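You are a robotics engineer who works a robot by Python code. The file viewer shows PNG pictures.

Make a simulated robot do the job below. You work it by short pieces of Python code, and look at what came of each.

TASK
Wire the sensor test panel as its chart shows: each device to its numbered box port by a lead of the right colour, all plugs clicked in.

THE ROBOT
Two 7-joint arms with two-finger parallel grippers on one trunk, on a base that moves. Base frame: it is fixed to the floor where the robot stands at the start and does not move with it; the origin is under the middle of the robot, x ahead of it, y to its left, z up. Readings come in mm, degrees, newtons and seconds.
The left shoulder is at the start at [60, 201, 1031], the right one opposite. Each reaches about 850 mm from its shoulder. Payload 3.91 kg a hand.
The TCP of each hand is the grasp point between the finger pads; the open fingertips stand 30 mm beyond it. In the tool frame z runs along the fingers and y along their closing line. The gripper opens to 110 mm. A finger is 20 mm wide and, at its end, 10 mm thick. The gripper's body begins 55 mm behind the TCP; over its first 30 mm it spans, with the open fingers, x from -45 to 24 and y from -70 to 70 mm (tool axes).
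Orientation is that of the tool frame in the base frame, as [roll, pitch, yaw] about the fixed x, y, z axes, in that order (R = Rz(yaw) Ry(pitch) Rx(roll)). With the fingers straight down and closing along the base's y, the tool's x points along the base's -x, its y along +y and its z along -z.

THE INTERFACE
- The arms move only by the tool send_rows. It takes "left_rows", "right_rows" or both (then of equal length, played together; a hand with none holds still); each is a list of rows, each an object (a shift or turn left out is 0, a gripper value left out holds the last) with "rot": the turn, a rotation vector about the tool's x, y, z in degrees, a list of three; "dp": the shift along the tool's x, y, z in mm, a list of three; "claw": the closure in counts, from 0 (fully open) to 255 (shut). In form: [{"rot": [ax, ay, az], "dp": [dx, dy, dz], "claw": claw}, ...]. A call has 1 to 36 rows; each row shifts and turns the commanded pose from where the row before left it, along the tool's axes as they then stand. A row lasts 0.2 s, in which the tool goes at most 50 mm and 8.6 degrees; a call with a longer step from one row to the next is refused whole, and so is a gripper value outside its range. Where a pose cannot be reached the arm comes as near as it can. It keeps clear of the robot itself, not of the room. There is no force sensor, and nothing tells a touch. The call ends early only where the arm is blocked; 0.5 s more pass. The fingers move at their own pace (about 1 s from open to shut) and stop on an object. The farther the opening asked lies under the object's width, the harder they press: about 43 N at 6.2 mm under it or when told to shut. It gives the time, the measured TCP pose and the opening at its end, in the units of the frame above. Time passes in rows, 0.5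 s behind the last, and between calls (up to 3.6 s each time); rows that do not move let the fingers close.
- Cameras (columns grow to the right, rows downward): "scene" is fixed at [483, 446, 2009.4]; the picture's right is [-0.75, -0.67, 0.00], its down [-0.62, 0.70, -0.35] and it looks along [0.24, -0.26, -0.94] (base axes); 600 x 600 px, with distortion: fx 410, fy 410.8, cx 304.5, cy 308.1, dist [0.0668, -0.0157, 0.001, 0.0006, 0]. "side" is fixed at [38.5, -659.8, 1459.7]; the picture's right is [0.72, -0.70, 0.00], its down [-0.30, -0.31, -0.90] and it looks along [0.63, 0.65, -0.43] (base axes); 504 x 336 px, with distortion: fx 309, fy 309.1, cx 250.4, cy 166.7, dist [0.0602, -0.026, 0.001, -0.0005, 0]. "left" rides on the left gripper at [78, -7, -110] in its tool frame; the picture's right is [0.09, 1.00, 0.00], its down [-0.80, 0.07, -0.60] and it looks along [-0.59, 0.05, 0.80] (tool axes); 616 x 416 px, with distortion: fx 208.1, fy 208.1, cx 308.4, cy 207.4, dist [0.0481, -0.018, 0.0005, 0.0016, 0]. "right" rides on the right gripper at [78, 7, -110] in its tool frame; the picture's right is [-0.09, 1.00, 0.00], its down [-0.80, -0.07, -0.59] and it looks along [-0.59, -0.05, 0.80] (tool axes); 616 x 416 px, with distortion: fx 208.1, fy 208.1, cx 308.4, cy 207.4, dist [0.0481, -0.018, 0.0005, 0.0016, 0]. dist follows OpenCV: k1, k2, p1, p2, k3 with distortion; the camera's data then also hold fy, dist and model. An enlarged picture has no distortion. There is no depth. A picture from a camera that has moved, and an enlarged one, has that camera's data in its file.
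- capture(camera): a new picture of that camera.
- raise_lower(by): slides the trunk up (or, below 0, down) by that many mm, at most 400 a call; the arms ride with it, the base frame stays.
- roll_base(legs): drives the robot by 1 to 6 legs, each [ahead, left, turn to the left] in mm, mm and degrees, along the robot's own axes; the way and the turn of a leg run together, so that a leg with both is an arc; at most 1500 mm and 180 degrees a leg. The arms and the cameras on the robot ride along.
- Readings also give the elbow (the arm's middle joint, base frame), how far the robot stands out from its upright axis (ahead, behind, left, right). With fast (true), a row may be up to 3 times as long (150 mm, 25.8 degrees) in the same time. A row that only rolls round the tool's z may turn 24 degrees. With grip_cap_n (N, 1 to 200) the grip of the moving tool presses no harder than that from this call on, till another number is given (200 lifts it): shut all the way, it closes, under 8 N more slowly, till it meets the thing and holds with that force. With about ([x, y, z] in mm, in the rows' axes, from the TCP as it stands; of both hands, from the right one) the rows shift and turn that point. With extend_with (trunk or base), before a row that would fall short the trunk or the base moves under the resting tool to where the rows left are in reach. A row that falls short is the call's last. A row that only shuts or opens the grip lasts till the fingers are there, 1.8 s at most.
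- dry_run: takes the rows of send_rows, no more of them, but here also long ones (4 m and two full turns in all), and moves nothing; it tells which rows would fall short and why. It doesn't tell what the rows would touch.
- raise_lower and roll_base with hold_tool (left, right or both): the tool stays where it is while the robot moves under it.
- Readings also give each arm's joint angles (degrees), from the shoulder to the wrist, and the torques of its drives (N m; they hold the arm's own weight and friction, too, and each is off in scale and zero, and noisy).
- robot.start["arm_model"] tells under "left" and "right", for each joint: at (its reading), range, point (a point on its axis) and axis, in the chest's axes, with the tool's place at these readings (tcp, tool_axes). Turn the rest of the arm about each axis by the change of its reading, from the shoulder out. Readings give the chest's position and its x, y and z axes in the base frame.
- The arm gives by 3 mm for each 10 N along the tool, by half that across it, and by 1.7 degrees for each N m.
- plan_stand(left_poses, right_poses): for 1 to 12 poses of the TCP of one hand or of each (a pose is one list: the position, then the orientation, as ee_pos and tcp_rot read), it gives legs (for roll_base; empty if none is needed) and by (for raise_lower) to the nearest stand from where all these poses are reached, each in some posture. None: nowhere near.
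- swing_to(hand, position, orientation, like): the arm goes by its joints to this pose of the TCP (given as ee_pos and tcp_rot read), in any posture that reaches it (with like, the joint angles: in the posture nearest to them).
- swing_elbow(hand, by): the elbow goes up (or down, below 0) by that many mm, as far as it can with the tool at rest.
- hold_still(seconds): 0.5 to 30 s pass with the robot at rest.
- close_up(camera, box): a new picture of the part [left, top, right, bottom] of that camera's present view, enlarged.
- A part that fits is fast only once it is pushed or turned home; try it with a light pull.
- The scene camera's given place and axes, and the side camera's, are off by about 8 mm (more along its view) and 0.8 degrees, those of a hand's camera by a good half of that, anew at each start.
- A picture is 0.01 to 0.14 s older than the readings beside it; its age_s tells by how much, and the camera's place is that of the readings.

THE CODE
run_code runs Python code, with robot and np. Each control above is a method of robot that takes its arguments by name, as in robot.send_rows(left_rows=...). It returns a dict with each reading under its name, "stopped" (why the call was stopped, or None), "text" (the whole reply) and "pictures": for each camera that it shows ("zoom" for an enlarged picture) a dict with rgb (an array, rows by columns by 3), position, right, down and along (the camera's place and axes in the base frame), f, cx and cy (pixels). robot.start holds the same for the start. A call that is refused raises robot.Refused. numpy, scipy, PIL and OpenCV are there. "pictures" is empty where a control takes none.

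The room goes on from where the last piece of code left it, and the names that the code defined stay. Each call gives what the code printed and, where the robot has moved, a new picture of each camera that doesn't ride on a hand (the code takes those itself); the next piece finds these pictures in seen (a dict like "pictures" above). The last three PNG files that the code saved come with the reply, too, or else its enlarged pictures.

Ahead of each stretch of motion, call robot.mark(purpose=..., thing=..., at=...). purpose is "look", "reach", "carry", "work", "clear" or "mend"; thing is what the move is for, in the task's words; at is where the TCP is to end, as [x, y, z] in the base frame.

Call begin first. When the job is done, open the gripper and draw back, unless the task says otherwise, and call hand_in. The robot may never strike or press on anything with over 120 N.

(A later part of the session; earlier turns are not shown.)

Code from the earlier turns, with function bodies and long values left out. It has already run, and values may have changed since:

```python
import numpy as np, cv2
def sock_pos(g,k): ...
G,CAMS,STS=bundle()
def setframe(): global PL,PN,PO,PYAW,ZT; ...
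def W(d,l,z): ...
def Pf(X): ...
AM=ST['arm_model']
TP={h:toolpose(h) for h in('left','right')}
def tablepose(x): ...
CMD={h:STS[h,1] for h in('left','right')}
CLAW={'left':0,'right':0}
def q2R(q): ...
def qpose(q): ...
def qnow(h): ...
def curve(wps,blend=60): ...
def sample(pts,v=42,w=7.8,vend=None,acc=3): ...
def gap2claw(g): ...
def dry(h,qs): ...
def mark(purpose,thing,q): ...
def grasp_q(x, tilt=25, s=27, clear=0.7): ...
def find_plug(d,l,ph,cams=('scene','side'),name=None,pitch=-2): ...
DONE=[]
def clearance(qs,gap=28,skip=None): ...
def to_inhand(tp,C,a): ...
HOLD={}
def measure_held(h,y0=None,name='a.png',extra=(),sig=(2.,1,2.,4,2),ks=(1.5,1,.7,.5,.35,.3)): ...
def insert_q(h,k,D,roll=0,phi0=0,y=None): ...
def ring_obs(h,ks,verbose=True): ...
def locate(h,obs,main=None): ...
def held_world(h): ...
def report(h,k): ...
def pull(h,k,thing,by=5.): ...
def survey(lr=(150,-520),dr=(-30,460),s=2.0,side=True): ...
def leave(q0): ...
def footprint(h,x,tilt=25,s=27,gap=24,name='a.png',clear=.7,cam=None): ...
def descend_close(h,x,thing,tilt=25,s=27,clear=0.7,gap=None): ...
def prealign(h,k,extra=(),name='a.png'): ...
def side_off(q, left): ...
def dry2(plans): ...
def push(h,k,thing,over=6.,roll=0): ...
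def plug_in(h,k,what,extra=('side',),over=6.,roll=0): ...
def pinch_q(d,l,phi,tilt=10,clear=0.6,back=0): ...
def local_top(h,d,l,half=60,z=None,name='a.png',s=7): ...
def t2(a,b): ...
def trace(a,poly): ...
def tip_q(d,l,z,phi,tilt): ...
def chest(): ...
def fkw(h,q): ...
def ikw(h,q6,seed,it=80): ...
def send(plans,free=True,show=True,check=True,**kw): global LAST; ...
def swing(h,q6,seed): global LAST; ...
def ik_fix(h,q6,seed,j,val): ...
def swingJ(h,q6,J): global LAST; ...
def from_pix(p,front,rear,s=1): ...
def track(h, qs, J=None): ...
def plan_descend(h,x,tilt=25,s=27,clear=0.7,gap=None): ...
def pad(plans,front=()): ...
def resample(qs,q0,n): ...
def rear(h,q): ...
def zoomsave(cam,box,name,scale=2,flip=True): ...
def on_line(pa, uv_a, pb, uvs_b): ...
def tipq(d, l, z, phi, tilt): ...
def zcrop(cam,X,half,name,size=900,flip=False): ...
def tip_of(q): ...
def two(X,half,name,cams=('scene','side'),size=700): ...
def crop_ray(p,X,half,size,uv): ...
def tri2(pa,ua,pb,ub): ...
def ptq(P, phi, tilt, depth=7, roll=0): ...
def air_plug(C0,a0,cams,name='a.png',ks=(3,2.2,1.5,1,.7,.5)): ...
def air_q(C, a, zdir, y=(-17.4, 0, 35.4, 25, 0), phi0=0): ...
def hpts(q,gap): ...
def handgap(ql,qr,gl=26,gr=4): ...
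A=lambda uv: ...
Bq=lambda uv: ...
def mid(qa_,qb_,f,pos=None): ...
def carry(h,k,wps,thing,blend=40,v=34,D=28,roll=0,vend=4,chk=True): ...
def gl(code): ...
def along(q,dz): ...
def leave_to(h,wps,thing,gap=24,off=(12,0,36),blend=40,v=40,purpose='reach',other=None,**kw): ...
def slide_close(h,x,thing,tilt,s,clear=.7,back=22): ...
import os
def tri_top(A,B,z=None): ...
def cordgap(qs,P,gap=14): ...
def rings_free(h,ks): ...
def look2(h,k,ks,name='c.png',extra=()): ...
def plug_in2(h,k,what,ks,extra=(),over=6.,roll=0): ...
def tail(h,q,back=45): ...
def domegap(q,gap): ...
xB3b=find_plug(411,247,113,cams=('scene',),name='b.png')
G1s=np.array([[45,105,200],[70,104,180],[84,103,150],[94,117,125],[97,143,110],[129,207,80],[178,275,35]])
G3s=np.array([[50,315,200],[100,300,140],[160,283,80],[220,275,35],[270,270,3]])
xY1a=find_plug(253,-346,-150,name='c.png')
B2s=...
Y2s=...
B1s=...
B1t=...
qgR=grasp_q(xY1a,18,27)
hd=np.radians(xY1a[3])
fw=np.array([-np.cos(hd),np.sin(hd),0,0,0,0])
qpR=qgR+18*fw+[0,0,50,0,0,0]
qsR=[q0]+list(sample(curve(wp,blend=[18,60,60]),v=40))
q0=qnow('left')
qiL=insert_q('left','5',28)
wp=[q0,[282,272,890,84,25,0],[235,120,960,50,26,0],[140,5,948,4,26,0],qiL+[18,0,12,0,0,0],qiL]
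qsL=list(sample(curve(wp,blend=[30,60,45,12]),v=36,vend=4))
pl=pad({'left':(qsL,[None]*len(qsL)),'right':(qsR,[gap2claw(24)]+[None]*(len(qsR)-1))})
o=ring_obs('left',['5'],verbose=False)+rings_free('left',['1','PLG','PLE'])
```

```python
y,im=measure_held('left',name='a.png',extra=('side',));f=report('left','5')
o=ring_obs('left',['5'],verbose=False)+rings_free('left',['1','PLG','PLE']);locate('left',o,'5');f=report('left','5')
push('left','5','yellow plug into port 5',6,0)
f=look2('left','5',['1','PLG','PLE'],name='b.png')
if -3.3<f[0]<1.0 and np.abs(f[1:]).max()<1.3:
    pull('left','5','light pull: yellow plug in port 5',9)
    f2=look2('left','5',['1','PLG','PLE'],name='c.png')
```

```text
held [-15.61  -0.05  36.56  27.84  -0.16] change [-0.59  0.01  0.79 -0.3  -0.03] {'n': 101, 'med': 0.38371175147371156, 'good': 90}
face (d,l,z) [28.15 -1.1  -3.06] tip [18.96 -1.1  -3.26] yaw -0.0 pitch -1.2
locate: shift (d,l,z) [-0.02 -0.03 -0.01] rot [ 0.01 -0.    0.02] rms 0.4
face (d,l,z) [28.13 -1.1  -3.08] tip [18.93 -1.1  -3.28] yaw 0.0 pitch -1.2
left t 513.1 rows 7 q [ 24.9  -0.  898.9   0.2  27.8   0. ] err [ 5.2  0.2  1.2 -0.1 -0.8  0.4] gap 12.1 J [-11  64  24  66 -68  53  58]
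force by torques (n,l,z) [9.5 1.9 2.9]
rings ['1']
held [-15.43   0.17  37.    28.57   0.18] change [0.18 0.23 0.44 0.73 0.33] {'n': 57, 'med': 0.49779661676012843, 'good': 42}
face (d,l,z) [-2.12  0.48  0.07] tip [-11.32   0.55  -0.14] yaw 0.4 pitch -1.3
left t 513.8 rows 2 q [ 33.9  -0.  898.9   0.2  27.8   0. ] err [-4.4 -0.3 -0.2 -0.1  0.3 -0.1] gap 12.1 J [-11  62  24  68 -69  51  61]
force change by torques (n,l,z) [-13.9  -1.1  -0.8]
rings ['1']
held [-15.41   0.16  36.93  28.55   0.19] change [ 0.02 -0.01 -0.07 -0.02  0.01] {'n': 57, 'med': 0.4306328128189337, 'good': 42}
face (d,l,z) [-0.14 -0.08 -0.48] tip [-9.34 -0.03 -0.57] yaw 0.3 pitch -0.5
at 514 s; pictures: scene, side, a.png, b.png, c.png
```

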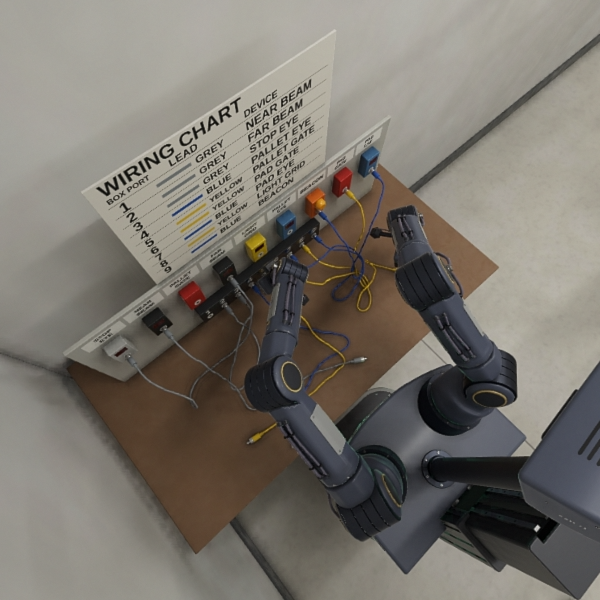

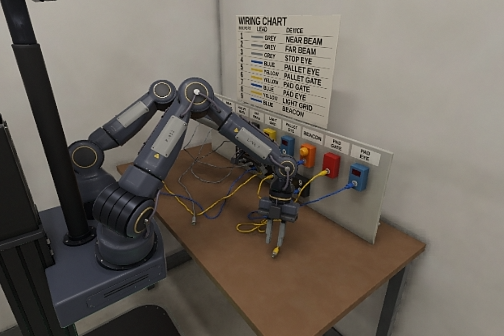

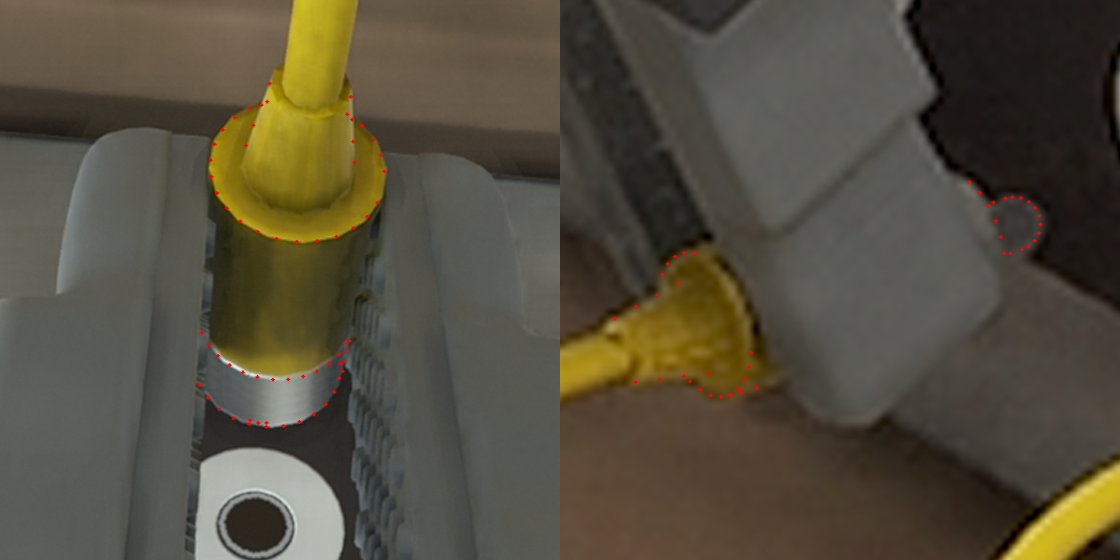

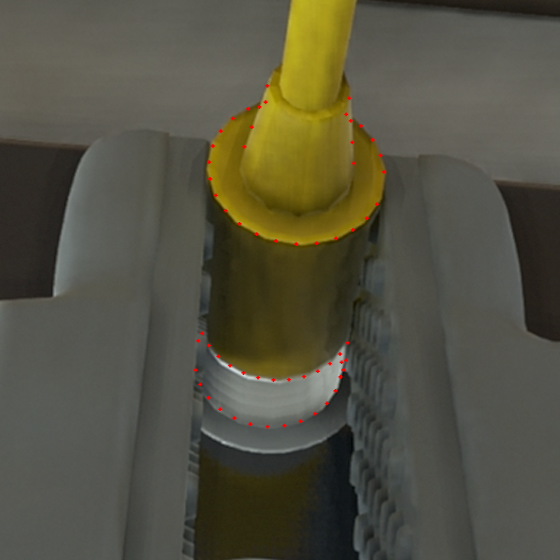

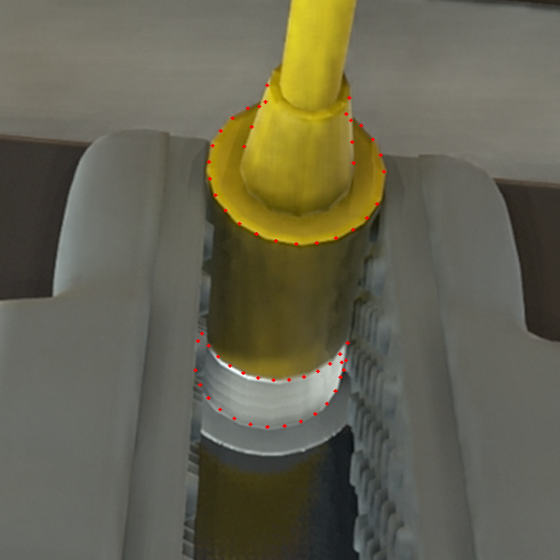

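```python
DONE.append('5')
xY1a=find_plug(*xY1a[[0,1,3]],cams=('right','side'),name='a.png',pitch=4)
x2=find_plug(*xY1a[[0,1,3]],cams=('right',),name=None,pitch=4)
footprint('right',x2,18,27,name='b.png')
print(xB3b)
for h in ('left','right'): CMD[h]=TP[h]
q0=qnow('left');qgL=grasp_q(xB3b,27,27);qpL=along(qgL,-55);print(qgL,qpL)
wp=[q0,q0+[12,0,36,0,0,0],[140,10,990,15,27,0],[300,140,975,85,27,0],qpL]
qsL=[q0]+list(sample(curve(wp,blend=[18,50,60]),v=40));print(len(qsL),clearance(qsL[3:],24));print(cordgap(qsL,G1s,24))
print(np.round(track('left',qsL+[qgL]))[::3]);print(dry('left',qsL+[qgL]))
```

```text
plug [ 251.  -346.1  806.9 -149.5    4.9] {'n': 198, 'med': 0.3069632831134742, 'good': 179}
plug [ 251.3 -346.3  806.4 -149.5    5.1] {'n': 89, 'med': 0.2896326442084706, 'good': 77}
[411.18 244.56 806.56 118.13  -2.77]
[403.29 229.8  830.47 118.13  27.     0.  ] [391.52 207.78 879.48 118.13  27.     0.  ]
20 {'fing-panel': (54.3, 0), 'fing-table': (49.3, 16), 'dome': (140.0, 0), 'plugs': (42.9, 0), 'body-panel': (64.7, 0), 'body-table': (118.3, 16)}
[ 34.  33.  34.  51.  70.  73.  84.  94.  98. 107. 119. 134. 148. 158. 164. 171. 173. 171. 170. 170.]
[[-11.  63.  24.  68. -69.  51.  60.]
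 [-14.  53.  24.  77. -67.  57.  69.]
 [-20.  42.  22.  91. -63.  66.  95.]
 [-22.  37.  18.  99. -58.  72. 117.]
 [-23.  32.  15. 106. -50.  76. 136.]
 [-21.  29.  11. 116. -44.  74. 155.]
 [-17.  30.   4. 126. -43.  63. 172.]]
every row is in reach
at 514 s; pictures: scene, side, a.png, b.png
```

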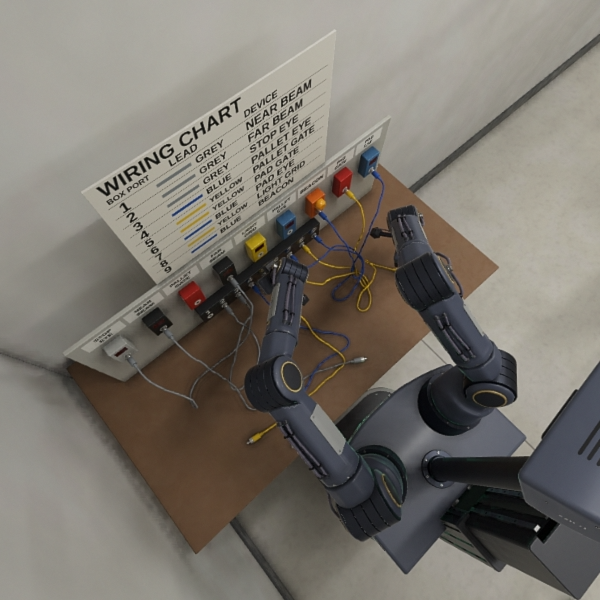

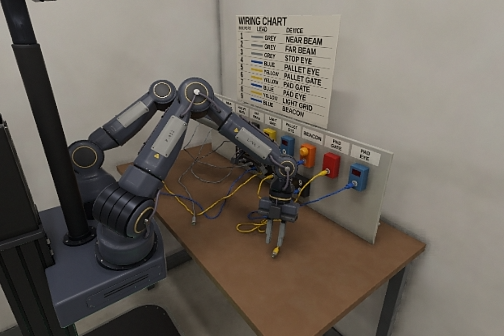

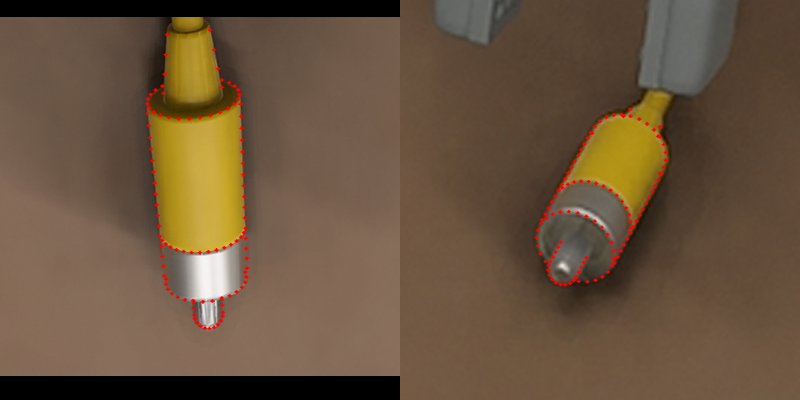

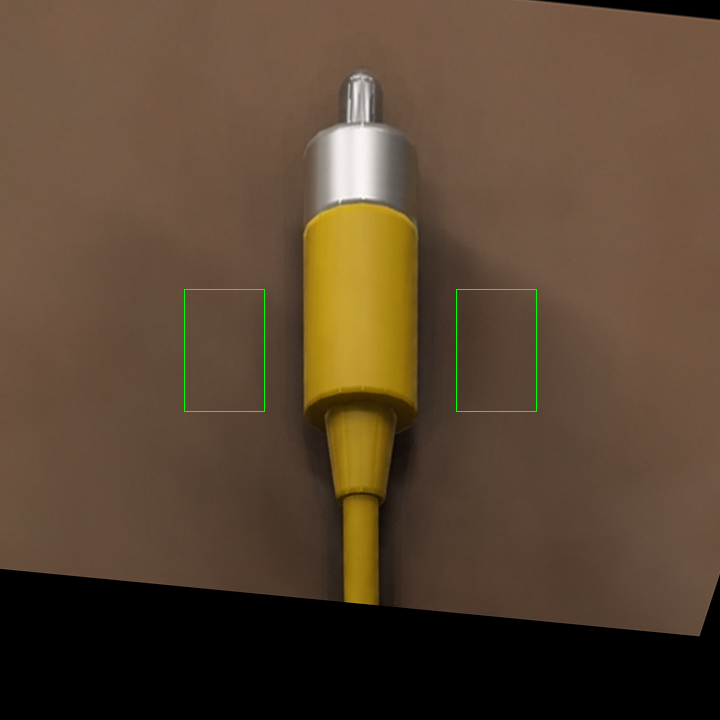

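```python
xY1a=x2
qgL=grasp_q(xB3b,30,27);qpL=along(qgL,-55);q0=qnow('left')
wp=[q0,q0+[12,0,36,0,0,0],[140,10,990,15,28,0],[300,135,975,85,30,0],qpL]
qsL=[q0]+list(sample(curve(wp,blend=[18,50,60]),v=40))
q0=qnow('right');qg=grasp_q(xY1a,18,27)
qsR=list(sample(curve([q0,qg+14*fw+[0,0,16,0,0,0],qg],blend=10),v=20,acc=2,vend=3))+[qg];print(cordgap(qsR,B2s,24),cordgap(qsR,Y2s,24),clearance(qsR,24))
pl=pad({'left':(qsL,[gap2claw(24)]+[None]*(len(qsL)-1)),'right':(qsR,[None]*(len(qsR)-1)+[255])})
print(dry2({'left':qsL+[qgL],'right':qsR}))
mark('reach','yellow lead plug for LIGHT GRID',qg)
send(pl,free=True);CLAW['left']=gap2claw(24)
y=to_inhand(qpose(qg),*tablepose(xY1a));y[1]=0;y[4]=0;HOLD['right']=y
y,im=measure_held('right',extra=('side',),ks=(2.5,1.5,1,.7,.5,.35,.3),name='a.png')
xB3b=find_plug(*xB3b[[0,1,3]],cams=('left',),name='b.png')
two(W(160,-280,880),130,'c.png',('scene','side'))
```

```text
[32. 20.  9.  3.  7.  7.] [27. 20. 12.  6.  7.  7.] {'fing-panel': (201.9, 4), 'fing-table': (0.4, 5), 'dome': (125.6, 5), 'plugs': (66.4, 0), 'body-panel': (107.7, 5), 'body-table': (76.6, 5)}
every row is in reach
left t 518.4 rows 20 q [389.6 204.1 877.8 118.1  30.    0. ] err [ 3.1  1.   2.3 -0.2 -0.2  0.2] gap 24.2 J [-23  33  -4 126 -40  62 173]
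right t 518.4 rows 20 q [ 241.1 -340.3  830.8 -149.5   18.     0. ] err [ 2.2 -0.3  1.6  0.4  0.2 -0.5] gap 12.7 J [-24  61 -64  93  23  56 115]
held [-17.36   0.1   28.71  12.14   0.13] change [ 0.94  0.1  -1.54 -0.76  0.13] {'n': 153, 'med': 0.503902898629909, 'good': 119}
plug [416.4 249.3 803.6 125.7 -11.8] {'n': 54, 'med': 0.440460682227637, 'good': 38}
at 518 s; pictures: scene, side, a.png, b.png, c.png
```

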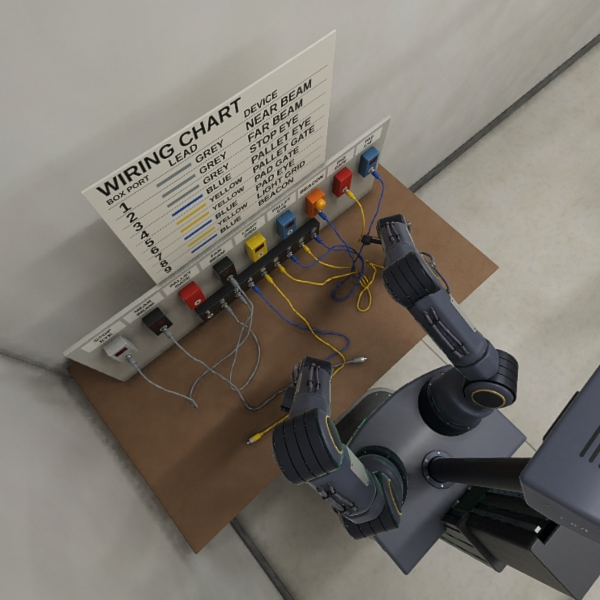

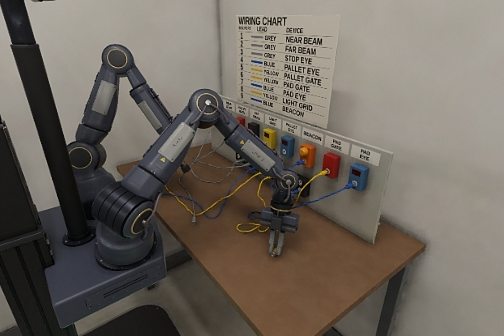

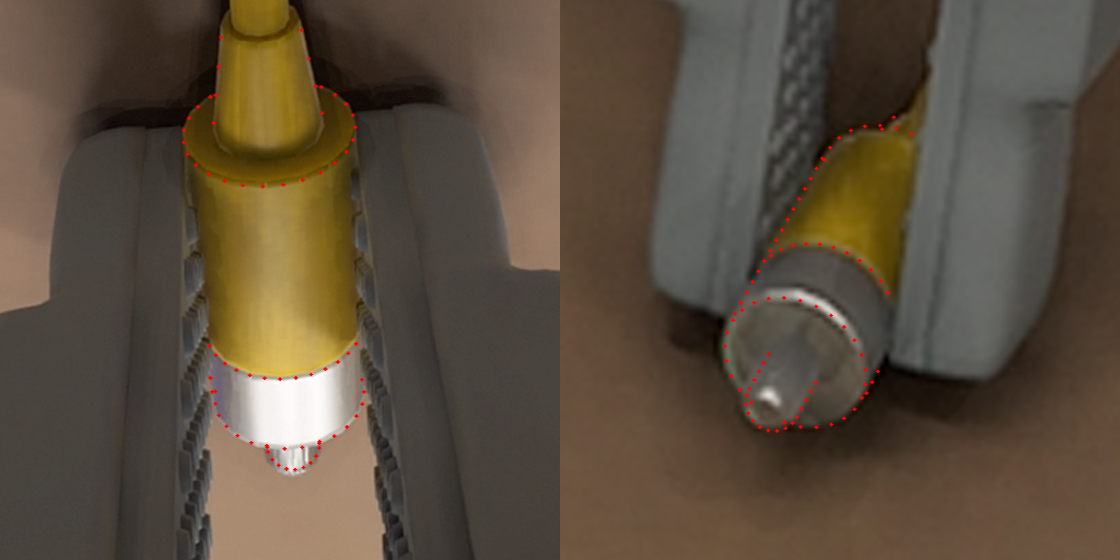

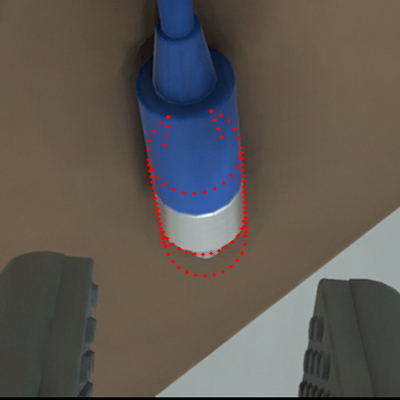

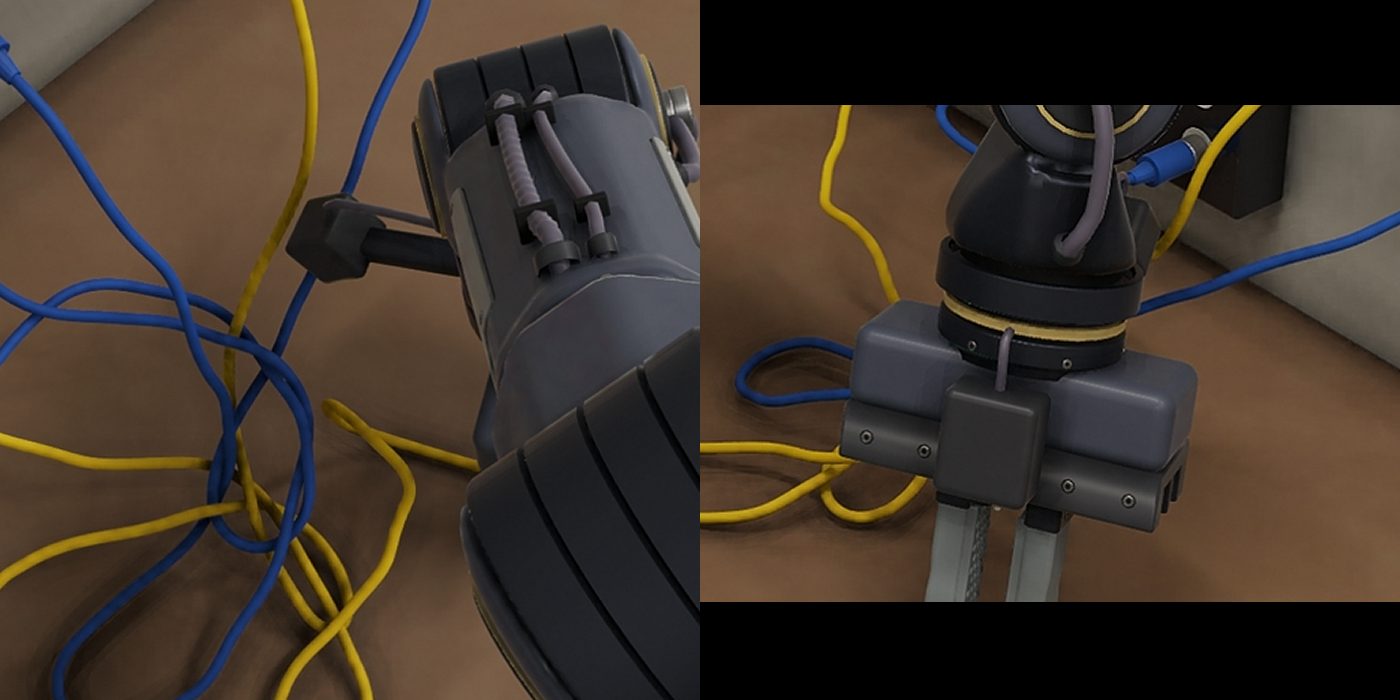

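```python
xB3b=find_plug(408,238,124,cams=('left',),name='b.png')
footprint('left',xB3b,30,27,name='a.png')
for h in ('left','right'): CMD[h]=TP[h]
print([a for a in AM['left']['range']])
q0=qnow('left');qgL=grasp_q(xB3b,30,27)
qsL=list(sample(curve([q0,along(qgL,-22),qgL],blend=10),v=22,acc=2,vend=3))+[qgL];print(qgL,dry('left',qsL))
q0=qnow('right')
for rl in (0,12):
    qi=insert_q('right','LIGHT',28,roll=rl);qe=insert_q('right','LIGHT',-6,roll=rl)
    wp=[q0,q0+22*fw+[0,0,45,0,0,0],[285,-300,975,-125,17,0],[245,-130,1045,-55,15,rl*.5],[140,-15,1045,-8,13,rl],qi+[22,0,3,0,0,0],qi]
    qsR=list(sample(curve(wp,blend=[25,60,70,45,15]),v=38,vend=4));print(rl,len(qsR),np.round(qi),clearance(qsR[3:]+[insert_q('right','LIGHT',0,roll=rl)],14))
    print(np.round(track('right',qsR+[qe]))[[0,6,9,12,15,18,-2,-1]]);print(dry('right',qsR+[qe]))
print([round(np.linalg.norm(tail('right',q)-[215,-235,802])) for q in qsR]);print(cordgap(qsR,B1t),cordgap(qsR,Y2s))
```

```text
plug [409.2 239.8 804.8 127.8   0.6] {'n': 96, 'med': 0.3535613202957862, 'good': 76}
[[-129.0, 129.0], [-84.0, 118.0], [-147.0, 147.0], [2.0, 152.0], [-164.0, 164.0], [-115.0, 115.0], [-172.0, 172.0]]
[397.97 225.26 830.18 127.77  30.     0.  ] every row is in reach
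0 25 [  51.   -0. 1023.   -0.   12.    0.] {'fing-panel': (6.9, 22), 'fing-table': (97.7, 0), 'dome': (133.0, 22), 'plugs': (74.0, 22), 'body-panel': (-9.3, 22), 'body-table': (174.1, 0)}
[[-25.  60. -65.  93.  22.  57. 115.]
 [-56.  40. -76. 105.   3.  61.  99.]
 [-65.  36. -72. 105.  -2.  61.  90.]
 [-69.  33. -66. 102.  -5.  62.  79.]
 [-66.  34. -56.  96.  -6.  61.  63.]
 [-57.  38. -44.  85.  -3.  62.  44.]
 [-37.  58. -30.  49.   3.  72.  18.]
 [-31.  65. -30.  33.   4.  79.  17.]]
every row is in reach
12 25 [  51.   -5. 1023.   -3.   12.   12.] {'fing-panel': (6.9, 22), 'fing-table': (99.2, 0), 'dome': (114.0, 22), 'plugs': (80.0, 21), 'body-panel': (-9.3, 22), 'body-table': (175.6, 0)}
[[-25.  60. -65.  93.  22.  57. 115.]
 [-57.  40. -76. 105.   3.  60.  99.]
 [-67.  35. -74. 107.  -3.  58.  91.]
 [-72.  31. -68. 106.  -6.  56.  79.]
 [-68.  29. -57. 101.  -5.  54.  63.]
 [-56.  33. -43.  91.   1.  53.  40.]
 [-32.  53. -27.  55.  11.  66.  13.]
 [-28.  60. -26.  41.  12.  72.  13.]]
every row is in reach
[100, 112, 122, 134, 147, 157, 166, 174, 181, 191, 202, 213, 225, 237, 248, 258, 269, 279, 290, 302, 314, 324, 330, 335, 338]
[ 32.  50.  70.  83. 100. 123. 132. 131. 137. 139. 139. 140. 143. 147. 152. 159. 161. 164. 171. 182. 180. 171. 166. 163. 162.] [ 10.  23.  49.  87. 108. 115. 128. 144. 155. 160. 167. 175. 183. 193. 201. 206. 213. 222. 232. 238. 241. 241. 240. 240. 239.]
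at 518 s; pictures: scene, side, b.png, a.png
```

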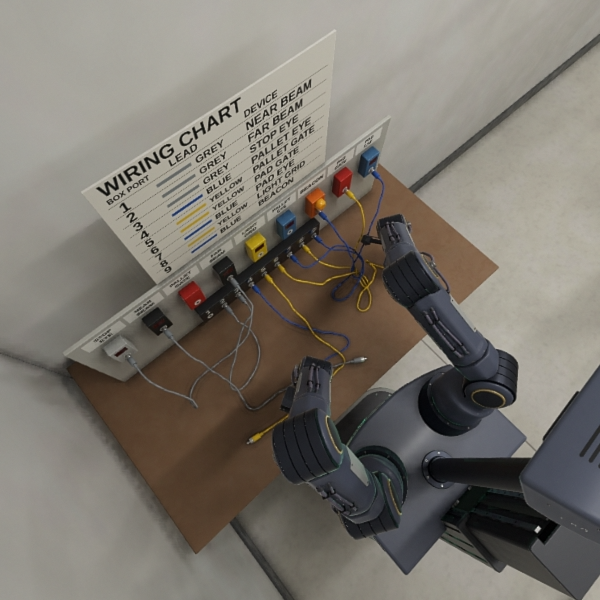

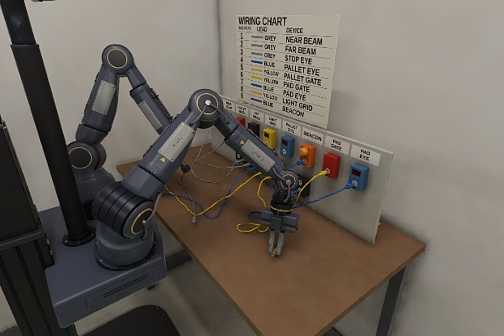

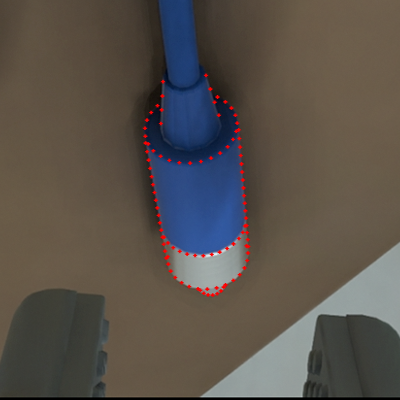

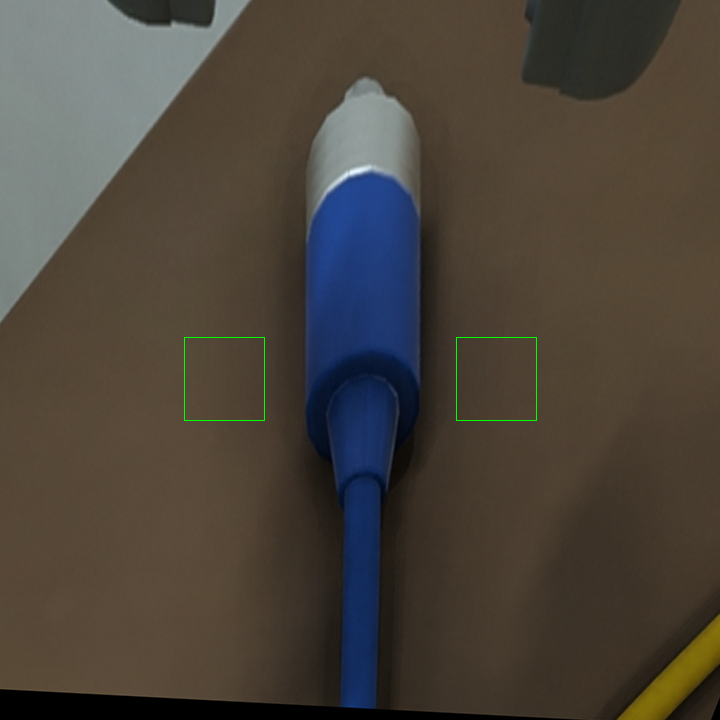

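```python
x=xB3b.copy();qgL=grasp_q(x,30,27);C_,a_=tablepose(x)
# the fingers may stand 3 degrees off the plug's line: turn about the grip point
P_=qpose(qgL)[0]+qpose(qgL)[1]@[4,0,26];q2=qgL.copy();q2[3]-=3;q2[:3]=Pf(P_-q2R(q2)@[4,0,26]);qgL=q2
q0=qnow('left');qsL=list(sample(curve([q0,along(qgL,-22),qgL],blend=10),v=18,acc=2,vend=3))+[qgL]
pl=pad({'left':(qsL,[None]*(len(qsL)-1)+[255]),'right':(qsR,[None]*len(qsR))})
g=[round(handgap(a,b,24,14)) for a,b in zip(pl['left'][0],pl['right'][0])];print(min(g));assert min(g)>60
mark('carry','yellow lead plug to LIGHT GRID',qi)
send(pl,free=True)
y=to_inhand(qpose(qgL),*tablepose(x));y[1]=0;y[4]=0;HOLD['left']=y
y,im=measure_held('left',extra=(),ks=(2.5,1.5,1,.7,.5,.35,.3),name='a.png')
o=ring_obs('right',['LIGHT'],verbose=False)+rings_free('right',['PLE','PLG','1']);print([(x[0],round(x[3],2),x[4]) for x in o])
locate('right',o,'LIGHT');y,im=measure_held('right',name='c.png',extra=('side',));f=report('right','LIGHT')
survey((450,-400),(-30,460),1.7,side=False);os.rename('a.png','b.png');y,im=measure_held('left',name='a.png')
```

```text
129
left t 523.7 rows 25 q [398.4 225.  830.2 124.8  30.    0. ] err [ 0.7  1.   0.2 -0.   0.3  0. ] gap 12.3 J [-26  41 -16 127 -38  49 173]
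right t 523.7 rows 25 q [  51.    -5.1 1022.9   -2.7   11.8   12.3] err [ 1.1  0.9  0.1 -0.2  0.4  0. ] gap 12.7 J [-32  52 -26  56  10  65  14]
held [-15.72   0.2   37.83  30.83   0.17] change [ 0.55  0.2  -0.65  1.46  0.17] {'n': 54, 'med': 0.6431350265352851, 'good': 34}
[('LIGHT', np.float64(9.44), 34), ('PLG', np.float64(9.51), 46), ('1', np.float64(9.6), 48)]
locate: shift (d,l,z) [ 0.85 -0.08  0.68] rot [ 0.04 -0.18 -0.08] rms 1.12
held [-18.05  -0.2   29.3   10.22  -0.62] change [-0.7  -0.3   0.59 -1.92 -0.75] {'n': 118, 'med': 0.4879471522074509, 'good': 86}
face (d,l,z) [28.5   0.19  0.44] tip [19.31 -0.02  0.79] yaw -1.3 pitch 2.1
held [-15.65   0.19  37.73  30.88   0.18] change [ 0.07 -0.01 -0.09  0.05  0.01] {'n': 53, 'med': 0.6450930152191753, 'good': 34}
at 524 s; pictures: scene, side, c.png, b.png, a.png
```

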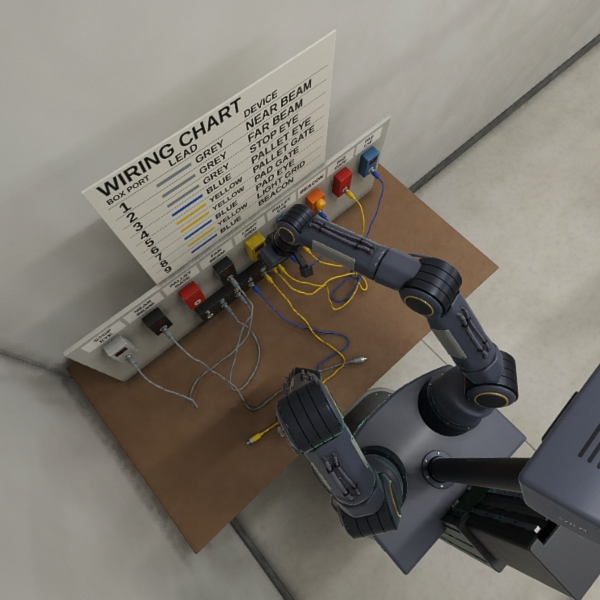

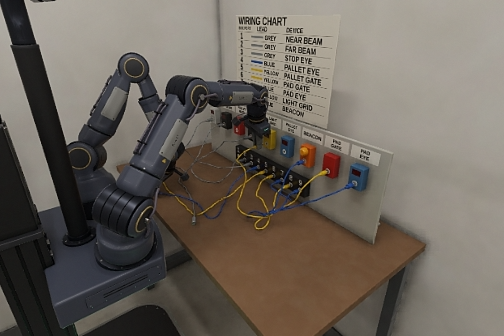

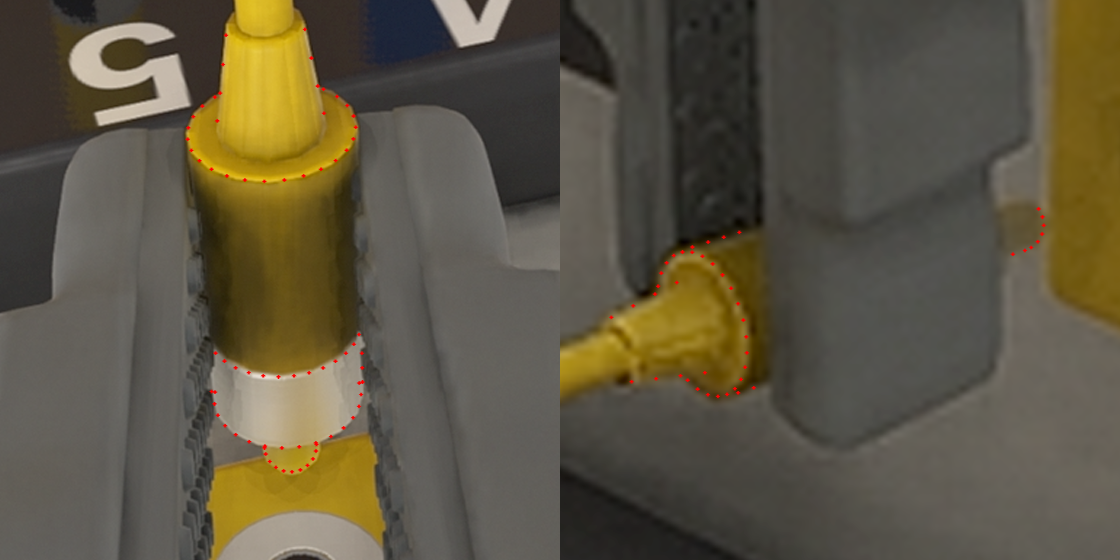

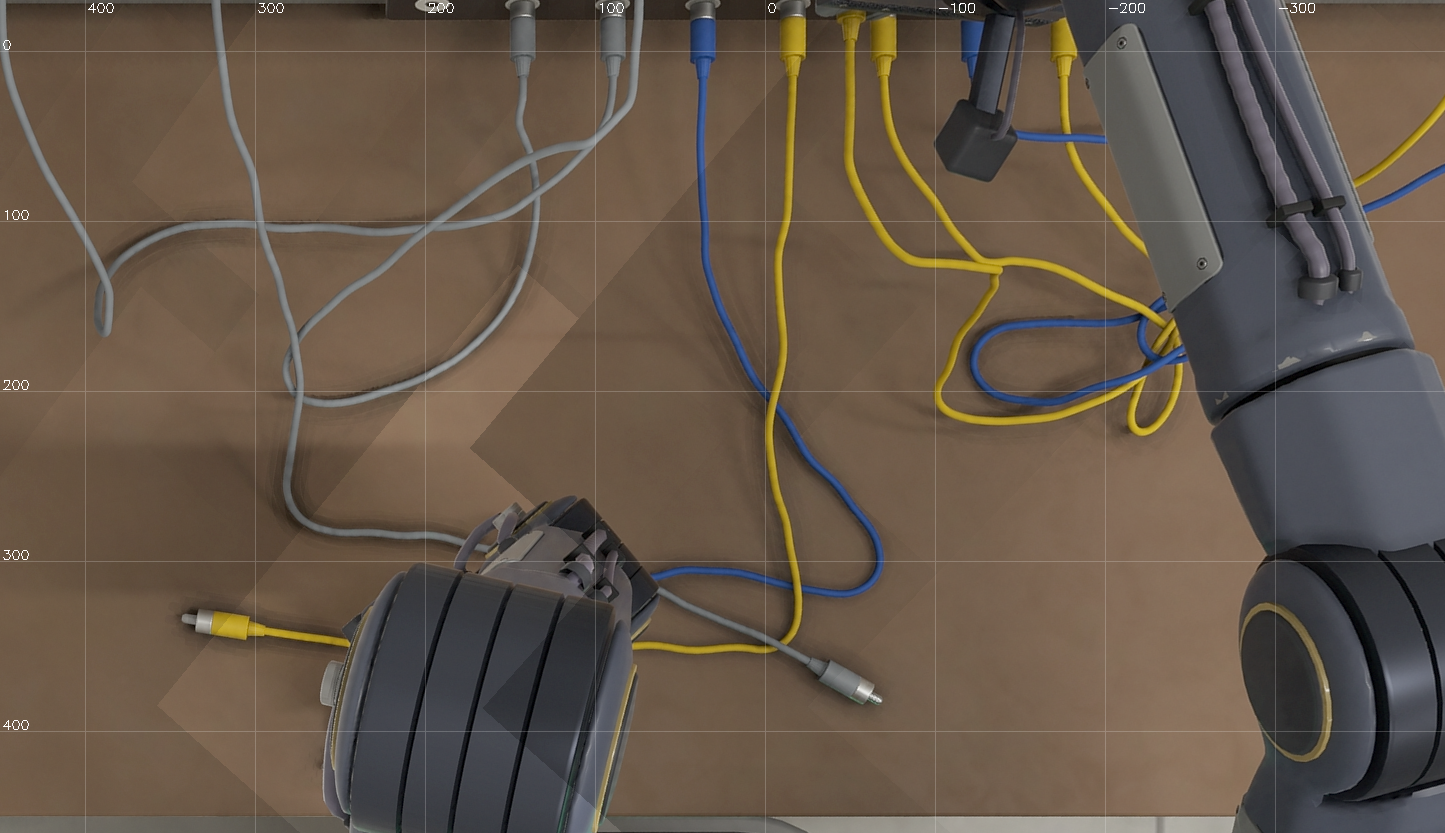

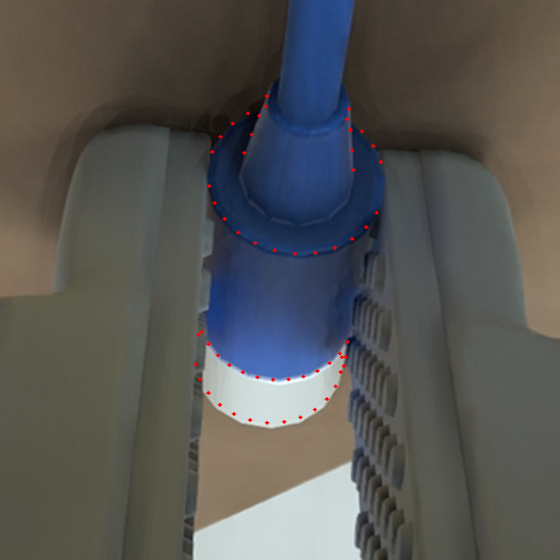

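```python
o=ring_obs('right',['LIGHT'],verbose=False)+rings_free('right',['PLE','PLG']);print([(x[0],round(x[3],2),x[4]) for x in o])
locate('right',o,'LIGHT');y,im=measure_held('right',name=None,extra=('side',));f=report('right','LIGHT')
print(clearance([insert_q('right','LIGHT',0,roll=12)],14))
push('right','LIGHT','yellow plug into LIGHT GRID',6,12)
f=look2('right','LIGHT',['1','PLG','PLE'],name='a.png',extra=('side',))
if -3.3<f[0]<1.0 and np.abs(f[1:]).max()<1.3:
    pull('right','LIGHT','light pull: yellow plug in LIGHT GRID',9)
    f2=look2('right','LIGHT',['1','PLG','PLE'],name='b.png',extra=('side',))
two(sock_pos(G,'LIGHT')+[0,0,60],90,'c.png',('scene','side'))
```

```text
[('LIGHT', np.float64(9.49), 35), ('PLG', np.float64(9.53), 48)]
locate: shift (d,l,z) [ 0.08 -0.06  0.01] rot [ 0.02 -0.   -0.02] rms 0.24
held [-18.07  -0.21  29.32  10.2   -0.62] change [-0.01 -0.    0.02 -0.02  0.  ] {'n': 118, 'med': 0.5092668367485164, 'good': 85}
face (d,l,z) [28.56  0.14  0.44] tip [19.37 -0.08  0.79] yaw -1.4 pitch 2.2
{'fing-panel': (7.7, 0), 'fing-table': (191.1, 0), 'dome': (114.1, 0), 'plugs': (80.3, 0), 'body-panel': (-12.1, 0), 'body-table': (259.2, 0)}
right t 525.5 rows 7 q [  17.    -5.4 1024.1   -1.5   10.1   12.2] err [ 5.4  0.8 -0.2  0.2 -1.  -0.4] gap 12.7 J [-27  61 -24  37  11  77  13]
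force by torques (n,l,z) [11.4 -0.2  0. ]
rings ['1', 'PLG', 'PLE']
locate: shift (d,l,z) [ 1.61 -0.53  0.64] rot [-0.03  0.35  0.1 ] rms 0.53
held [-18.05  -0.15  29.78  10.55  -0.42] change [0.02 0.05 0.46 0.35 0.2 ] {'n': 111, 'med': 0.457570894053543, 'good': 87}
face (d,l,z) [-0.16  0.1  -0.36] tip [-9.35  0.17 -0.58] yaw 0.5 pitch -1.4
right t 526.3 rows 2 q [  26.    -5.4 1024.1   -1.5   10.1   12.2] err [-3.   0.1 -0.4  0.1  0.1 -0.3] gap 12.7 J [-28  59 -24  41  10  74  13]
force change by torques (n,l,z) [-19.5   0.8   3.3]
rings ['1', 'PLG', 'PLE']
locate: shift (d,l,z) [-0.82  0.07  0.31] rot [-0.06 -0.03 -0.06] rms 0.76
held [-18.2   -0.1   29.74  10.15  -0.29] change [-0.14  0.06 -0.04 -0.41  0.13] {'n': 111, 'med': 0.5351607517754484, 'good': 90}
face (d,l,z) [-0.19  0.24 -0.28] tip [-9.39  0.29 -0.25] yaw 0.3 pitch 0.2
at 526 s; pictures: scene, side, a.png, b.png, c.png
```

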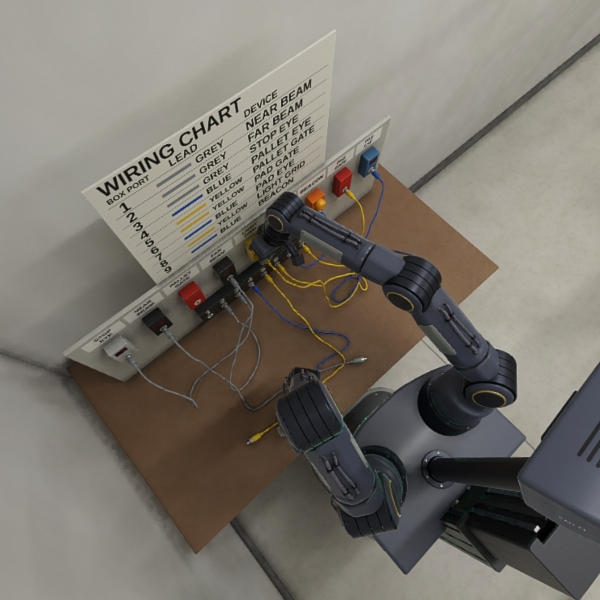

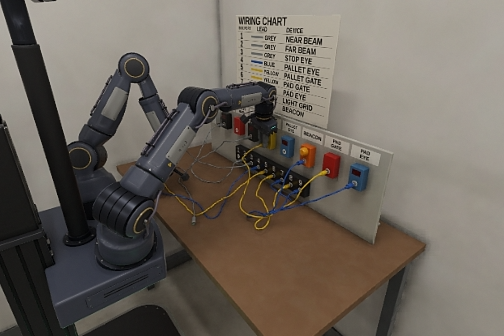

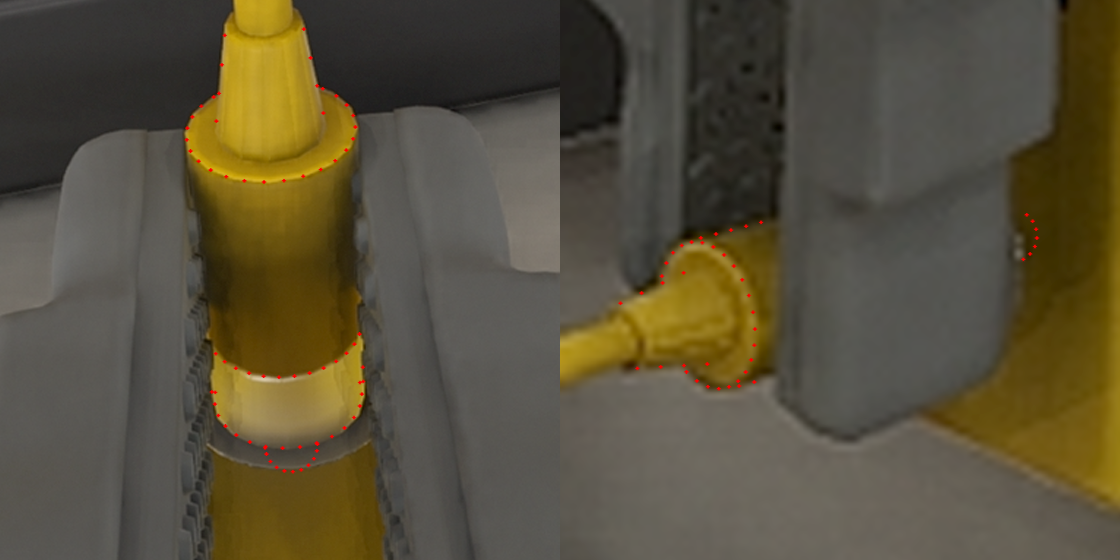

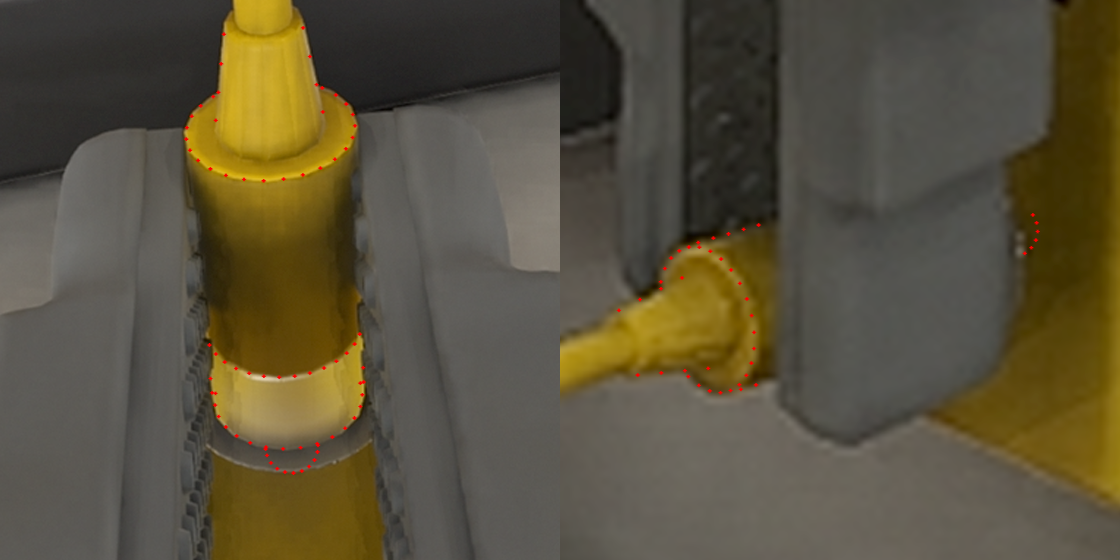

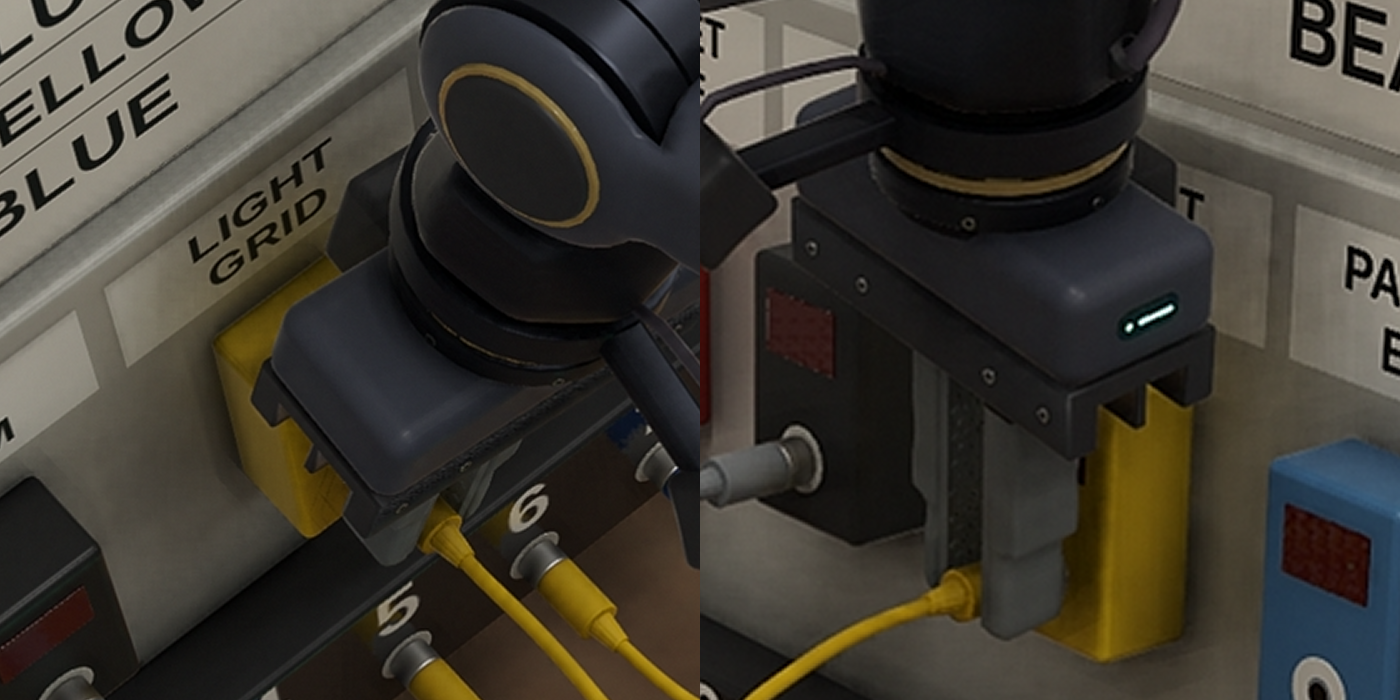

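```python
DONE.append('LIGHT')
for h in ('left','right'): CMD[h]=TP[h]
q0=qnow('right');qpark=np.array([270,-400,1040,0,25,0.])
wp=[q0,q0+[16,-6,34,0,0,0],[110,-70,1085,0,16,8],[215,-290,1070,0,22,0],qpark]
qsR=[q0]+list(sample(curve(wp,blend=[18,50,60]),v=42));clR=[gap2claw(24)]+[None]*5+[0]+[None]*(len(qsR)-7);print(len(qsR),clearance(qsR[3:6],24),clearance(qsR[6:],110))
print(np.round(track('right',qsR))[::3])
q0=qnow('left');qiL=insert_q('left','PLE',28);print(qiL)
wp=[q0,[378,198,895,118,30,0],[285,60,1030,62,30,0],[155,-90,1058,8,30,0],qiL+[24,0,5,0,0,0],qiL]
qsL=list(sample(curve(wp,blend=[30,70,50,15]),v=38,vend=4));print(len(qsL),clearance(qsL[3:]+[insert_q('left','PLE',0)],14))
print(np.round(track('left',qsL+[insert_q('left','PLE',-6)]))[::2]);print([round(np.linalg.norm(tail('left',q)-[315,-18,802])) for q in qsL])
Y1s=np.array([[45,0,200],[90,-5,170],[125,-20,125],[150,-60,85],[145,-110,55],[205,-100,15]]);print(cordgap(qsL,Y1s),cordgap(qsL,B1t))
pl=pad({'left':(qsL,[None]*len(qsL)),'right':(qsR,clR)})
print([round(handgap(a,b,14,110)) for a,b in zip(pl['left'][0],pl['right'][0])])
print(dry2({'left':qsL+[insert_q('left','PLE',-6)],'right':qsR}))
```

```text
15 {'fing-panel': (57.0, 0), 'fing-table': (237.8, 0), 'dome': (113.9, 2), 'plugs': (44.5, 0), 'body-panel': (42.2, 0), 'body-table': (307.8, 0)} {'fing-panel': (123.3, 0), 'fing-table': (209.7, 8), 'dome': (101.4, 0), 'plugs': (77.9, 0), 'body-panel': (118.2, 0), 'body-table': (280.4, 8)}
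[[-27.  60. -24.  40.  10.  75.  13.]
 [-34.  45. -27.  59.   6.  69.  11.]
 [-38.  26. -33.  84.  -3.  58.   7.]
 [-36.  11. -40.  98. -13.  52.   1.]
 [-28.   0. -47. 105. -14.  46. -15.]]
[  60.84 -105.06 1023.35   -0.18   30.88    0.  ]
21 {'fing-panel': (8.8, 18), 'fing-table': (87.6, 0), 'dome': (51.2, 18), 'plugs': (66.6, 18), 'body-panel': (25.8, 18), 'body-table': (150.8, 0)}
[[-27.  40. -16. 126. -37.  52. 172.]
 [-32.  33. -12. 122. -34.  63. 166.]
 [-37.  32.  -7. 116. -36.  71. 157.]
 [-40.  31.  -3. 110. -39.  76. 146.]
 [-42.  32.   1. 104. -42.  79. 133.]
 [-43.  34.   4.  97. -46.  79. 120.]
 [-42.  38.   7.  90. -50.  76. 106.]
 [-40.  42.  10.  82. -52.  72.  91.]
 [-37.  48.  14.  71. -54.  67.  74.]
 [-33.  56.  16.  60. -55.  63.  60.]
 [-32.  61.  16.  53. -54.  64.  56.]]
[240, 232, 220, 207, 198, 193, 192, 196, 201, 207, 214, 221, 228, 238, 251, 266, 283, 297, 308, 318, 324]
[204. 194. 184. 182. 184. 188. 178. 173. 172. 173. 155. 138. 120. 109. 105.  99.  94.  89.  86.  85.  83.] [358. 352. 338. 317. 302. 292. 289. 287. 284. 268. 251. 234. 218. 205. 191. 166. 140. 117. 104. 100. 100.]
[189, 174, 149, 117, 94, 85, 88, 100, 109, 122, 137, 151, 172, 188, 195, 183, 176, 179, 188, 198, 203]
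every row is in reach
at 526 s; pictures: scene, side
```

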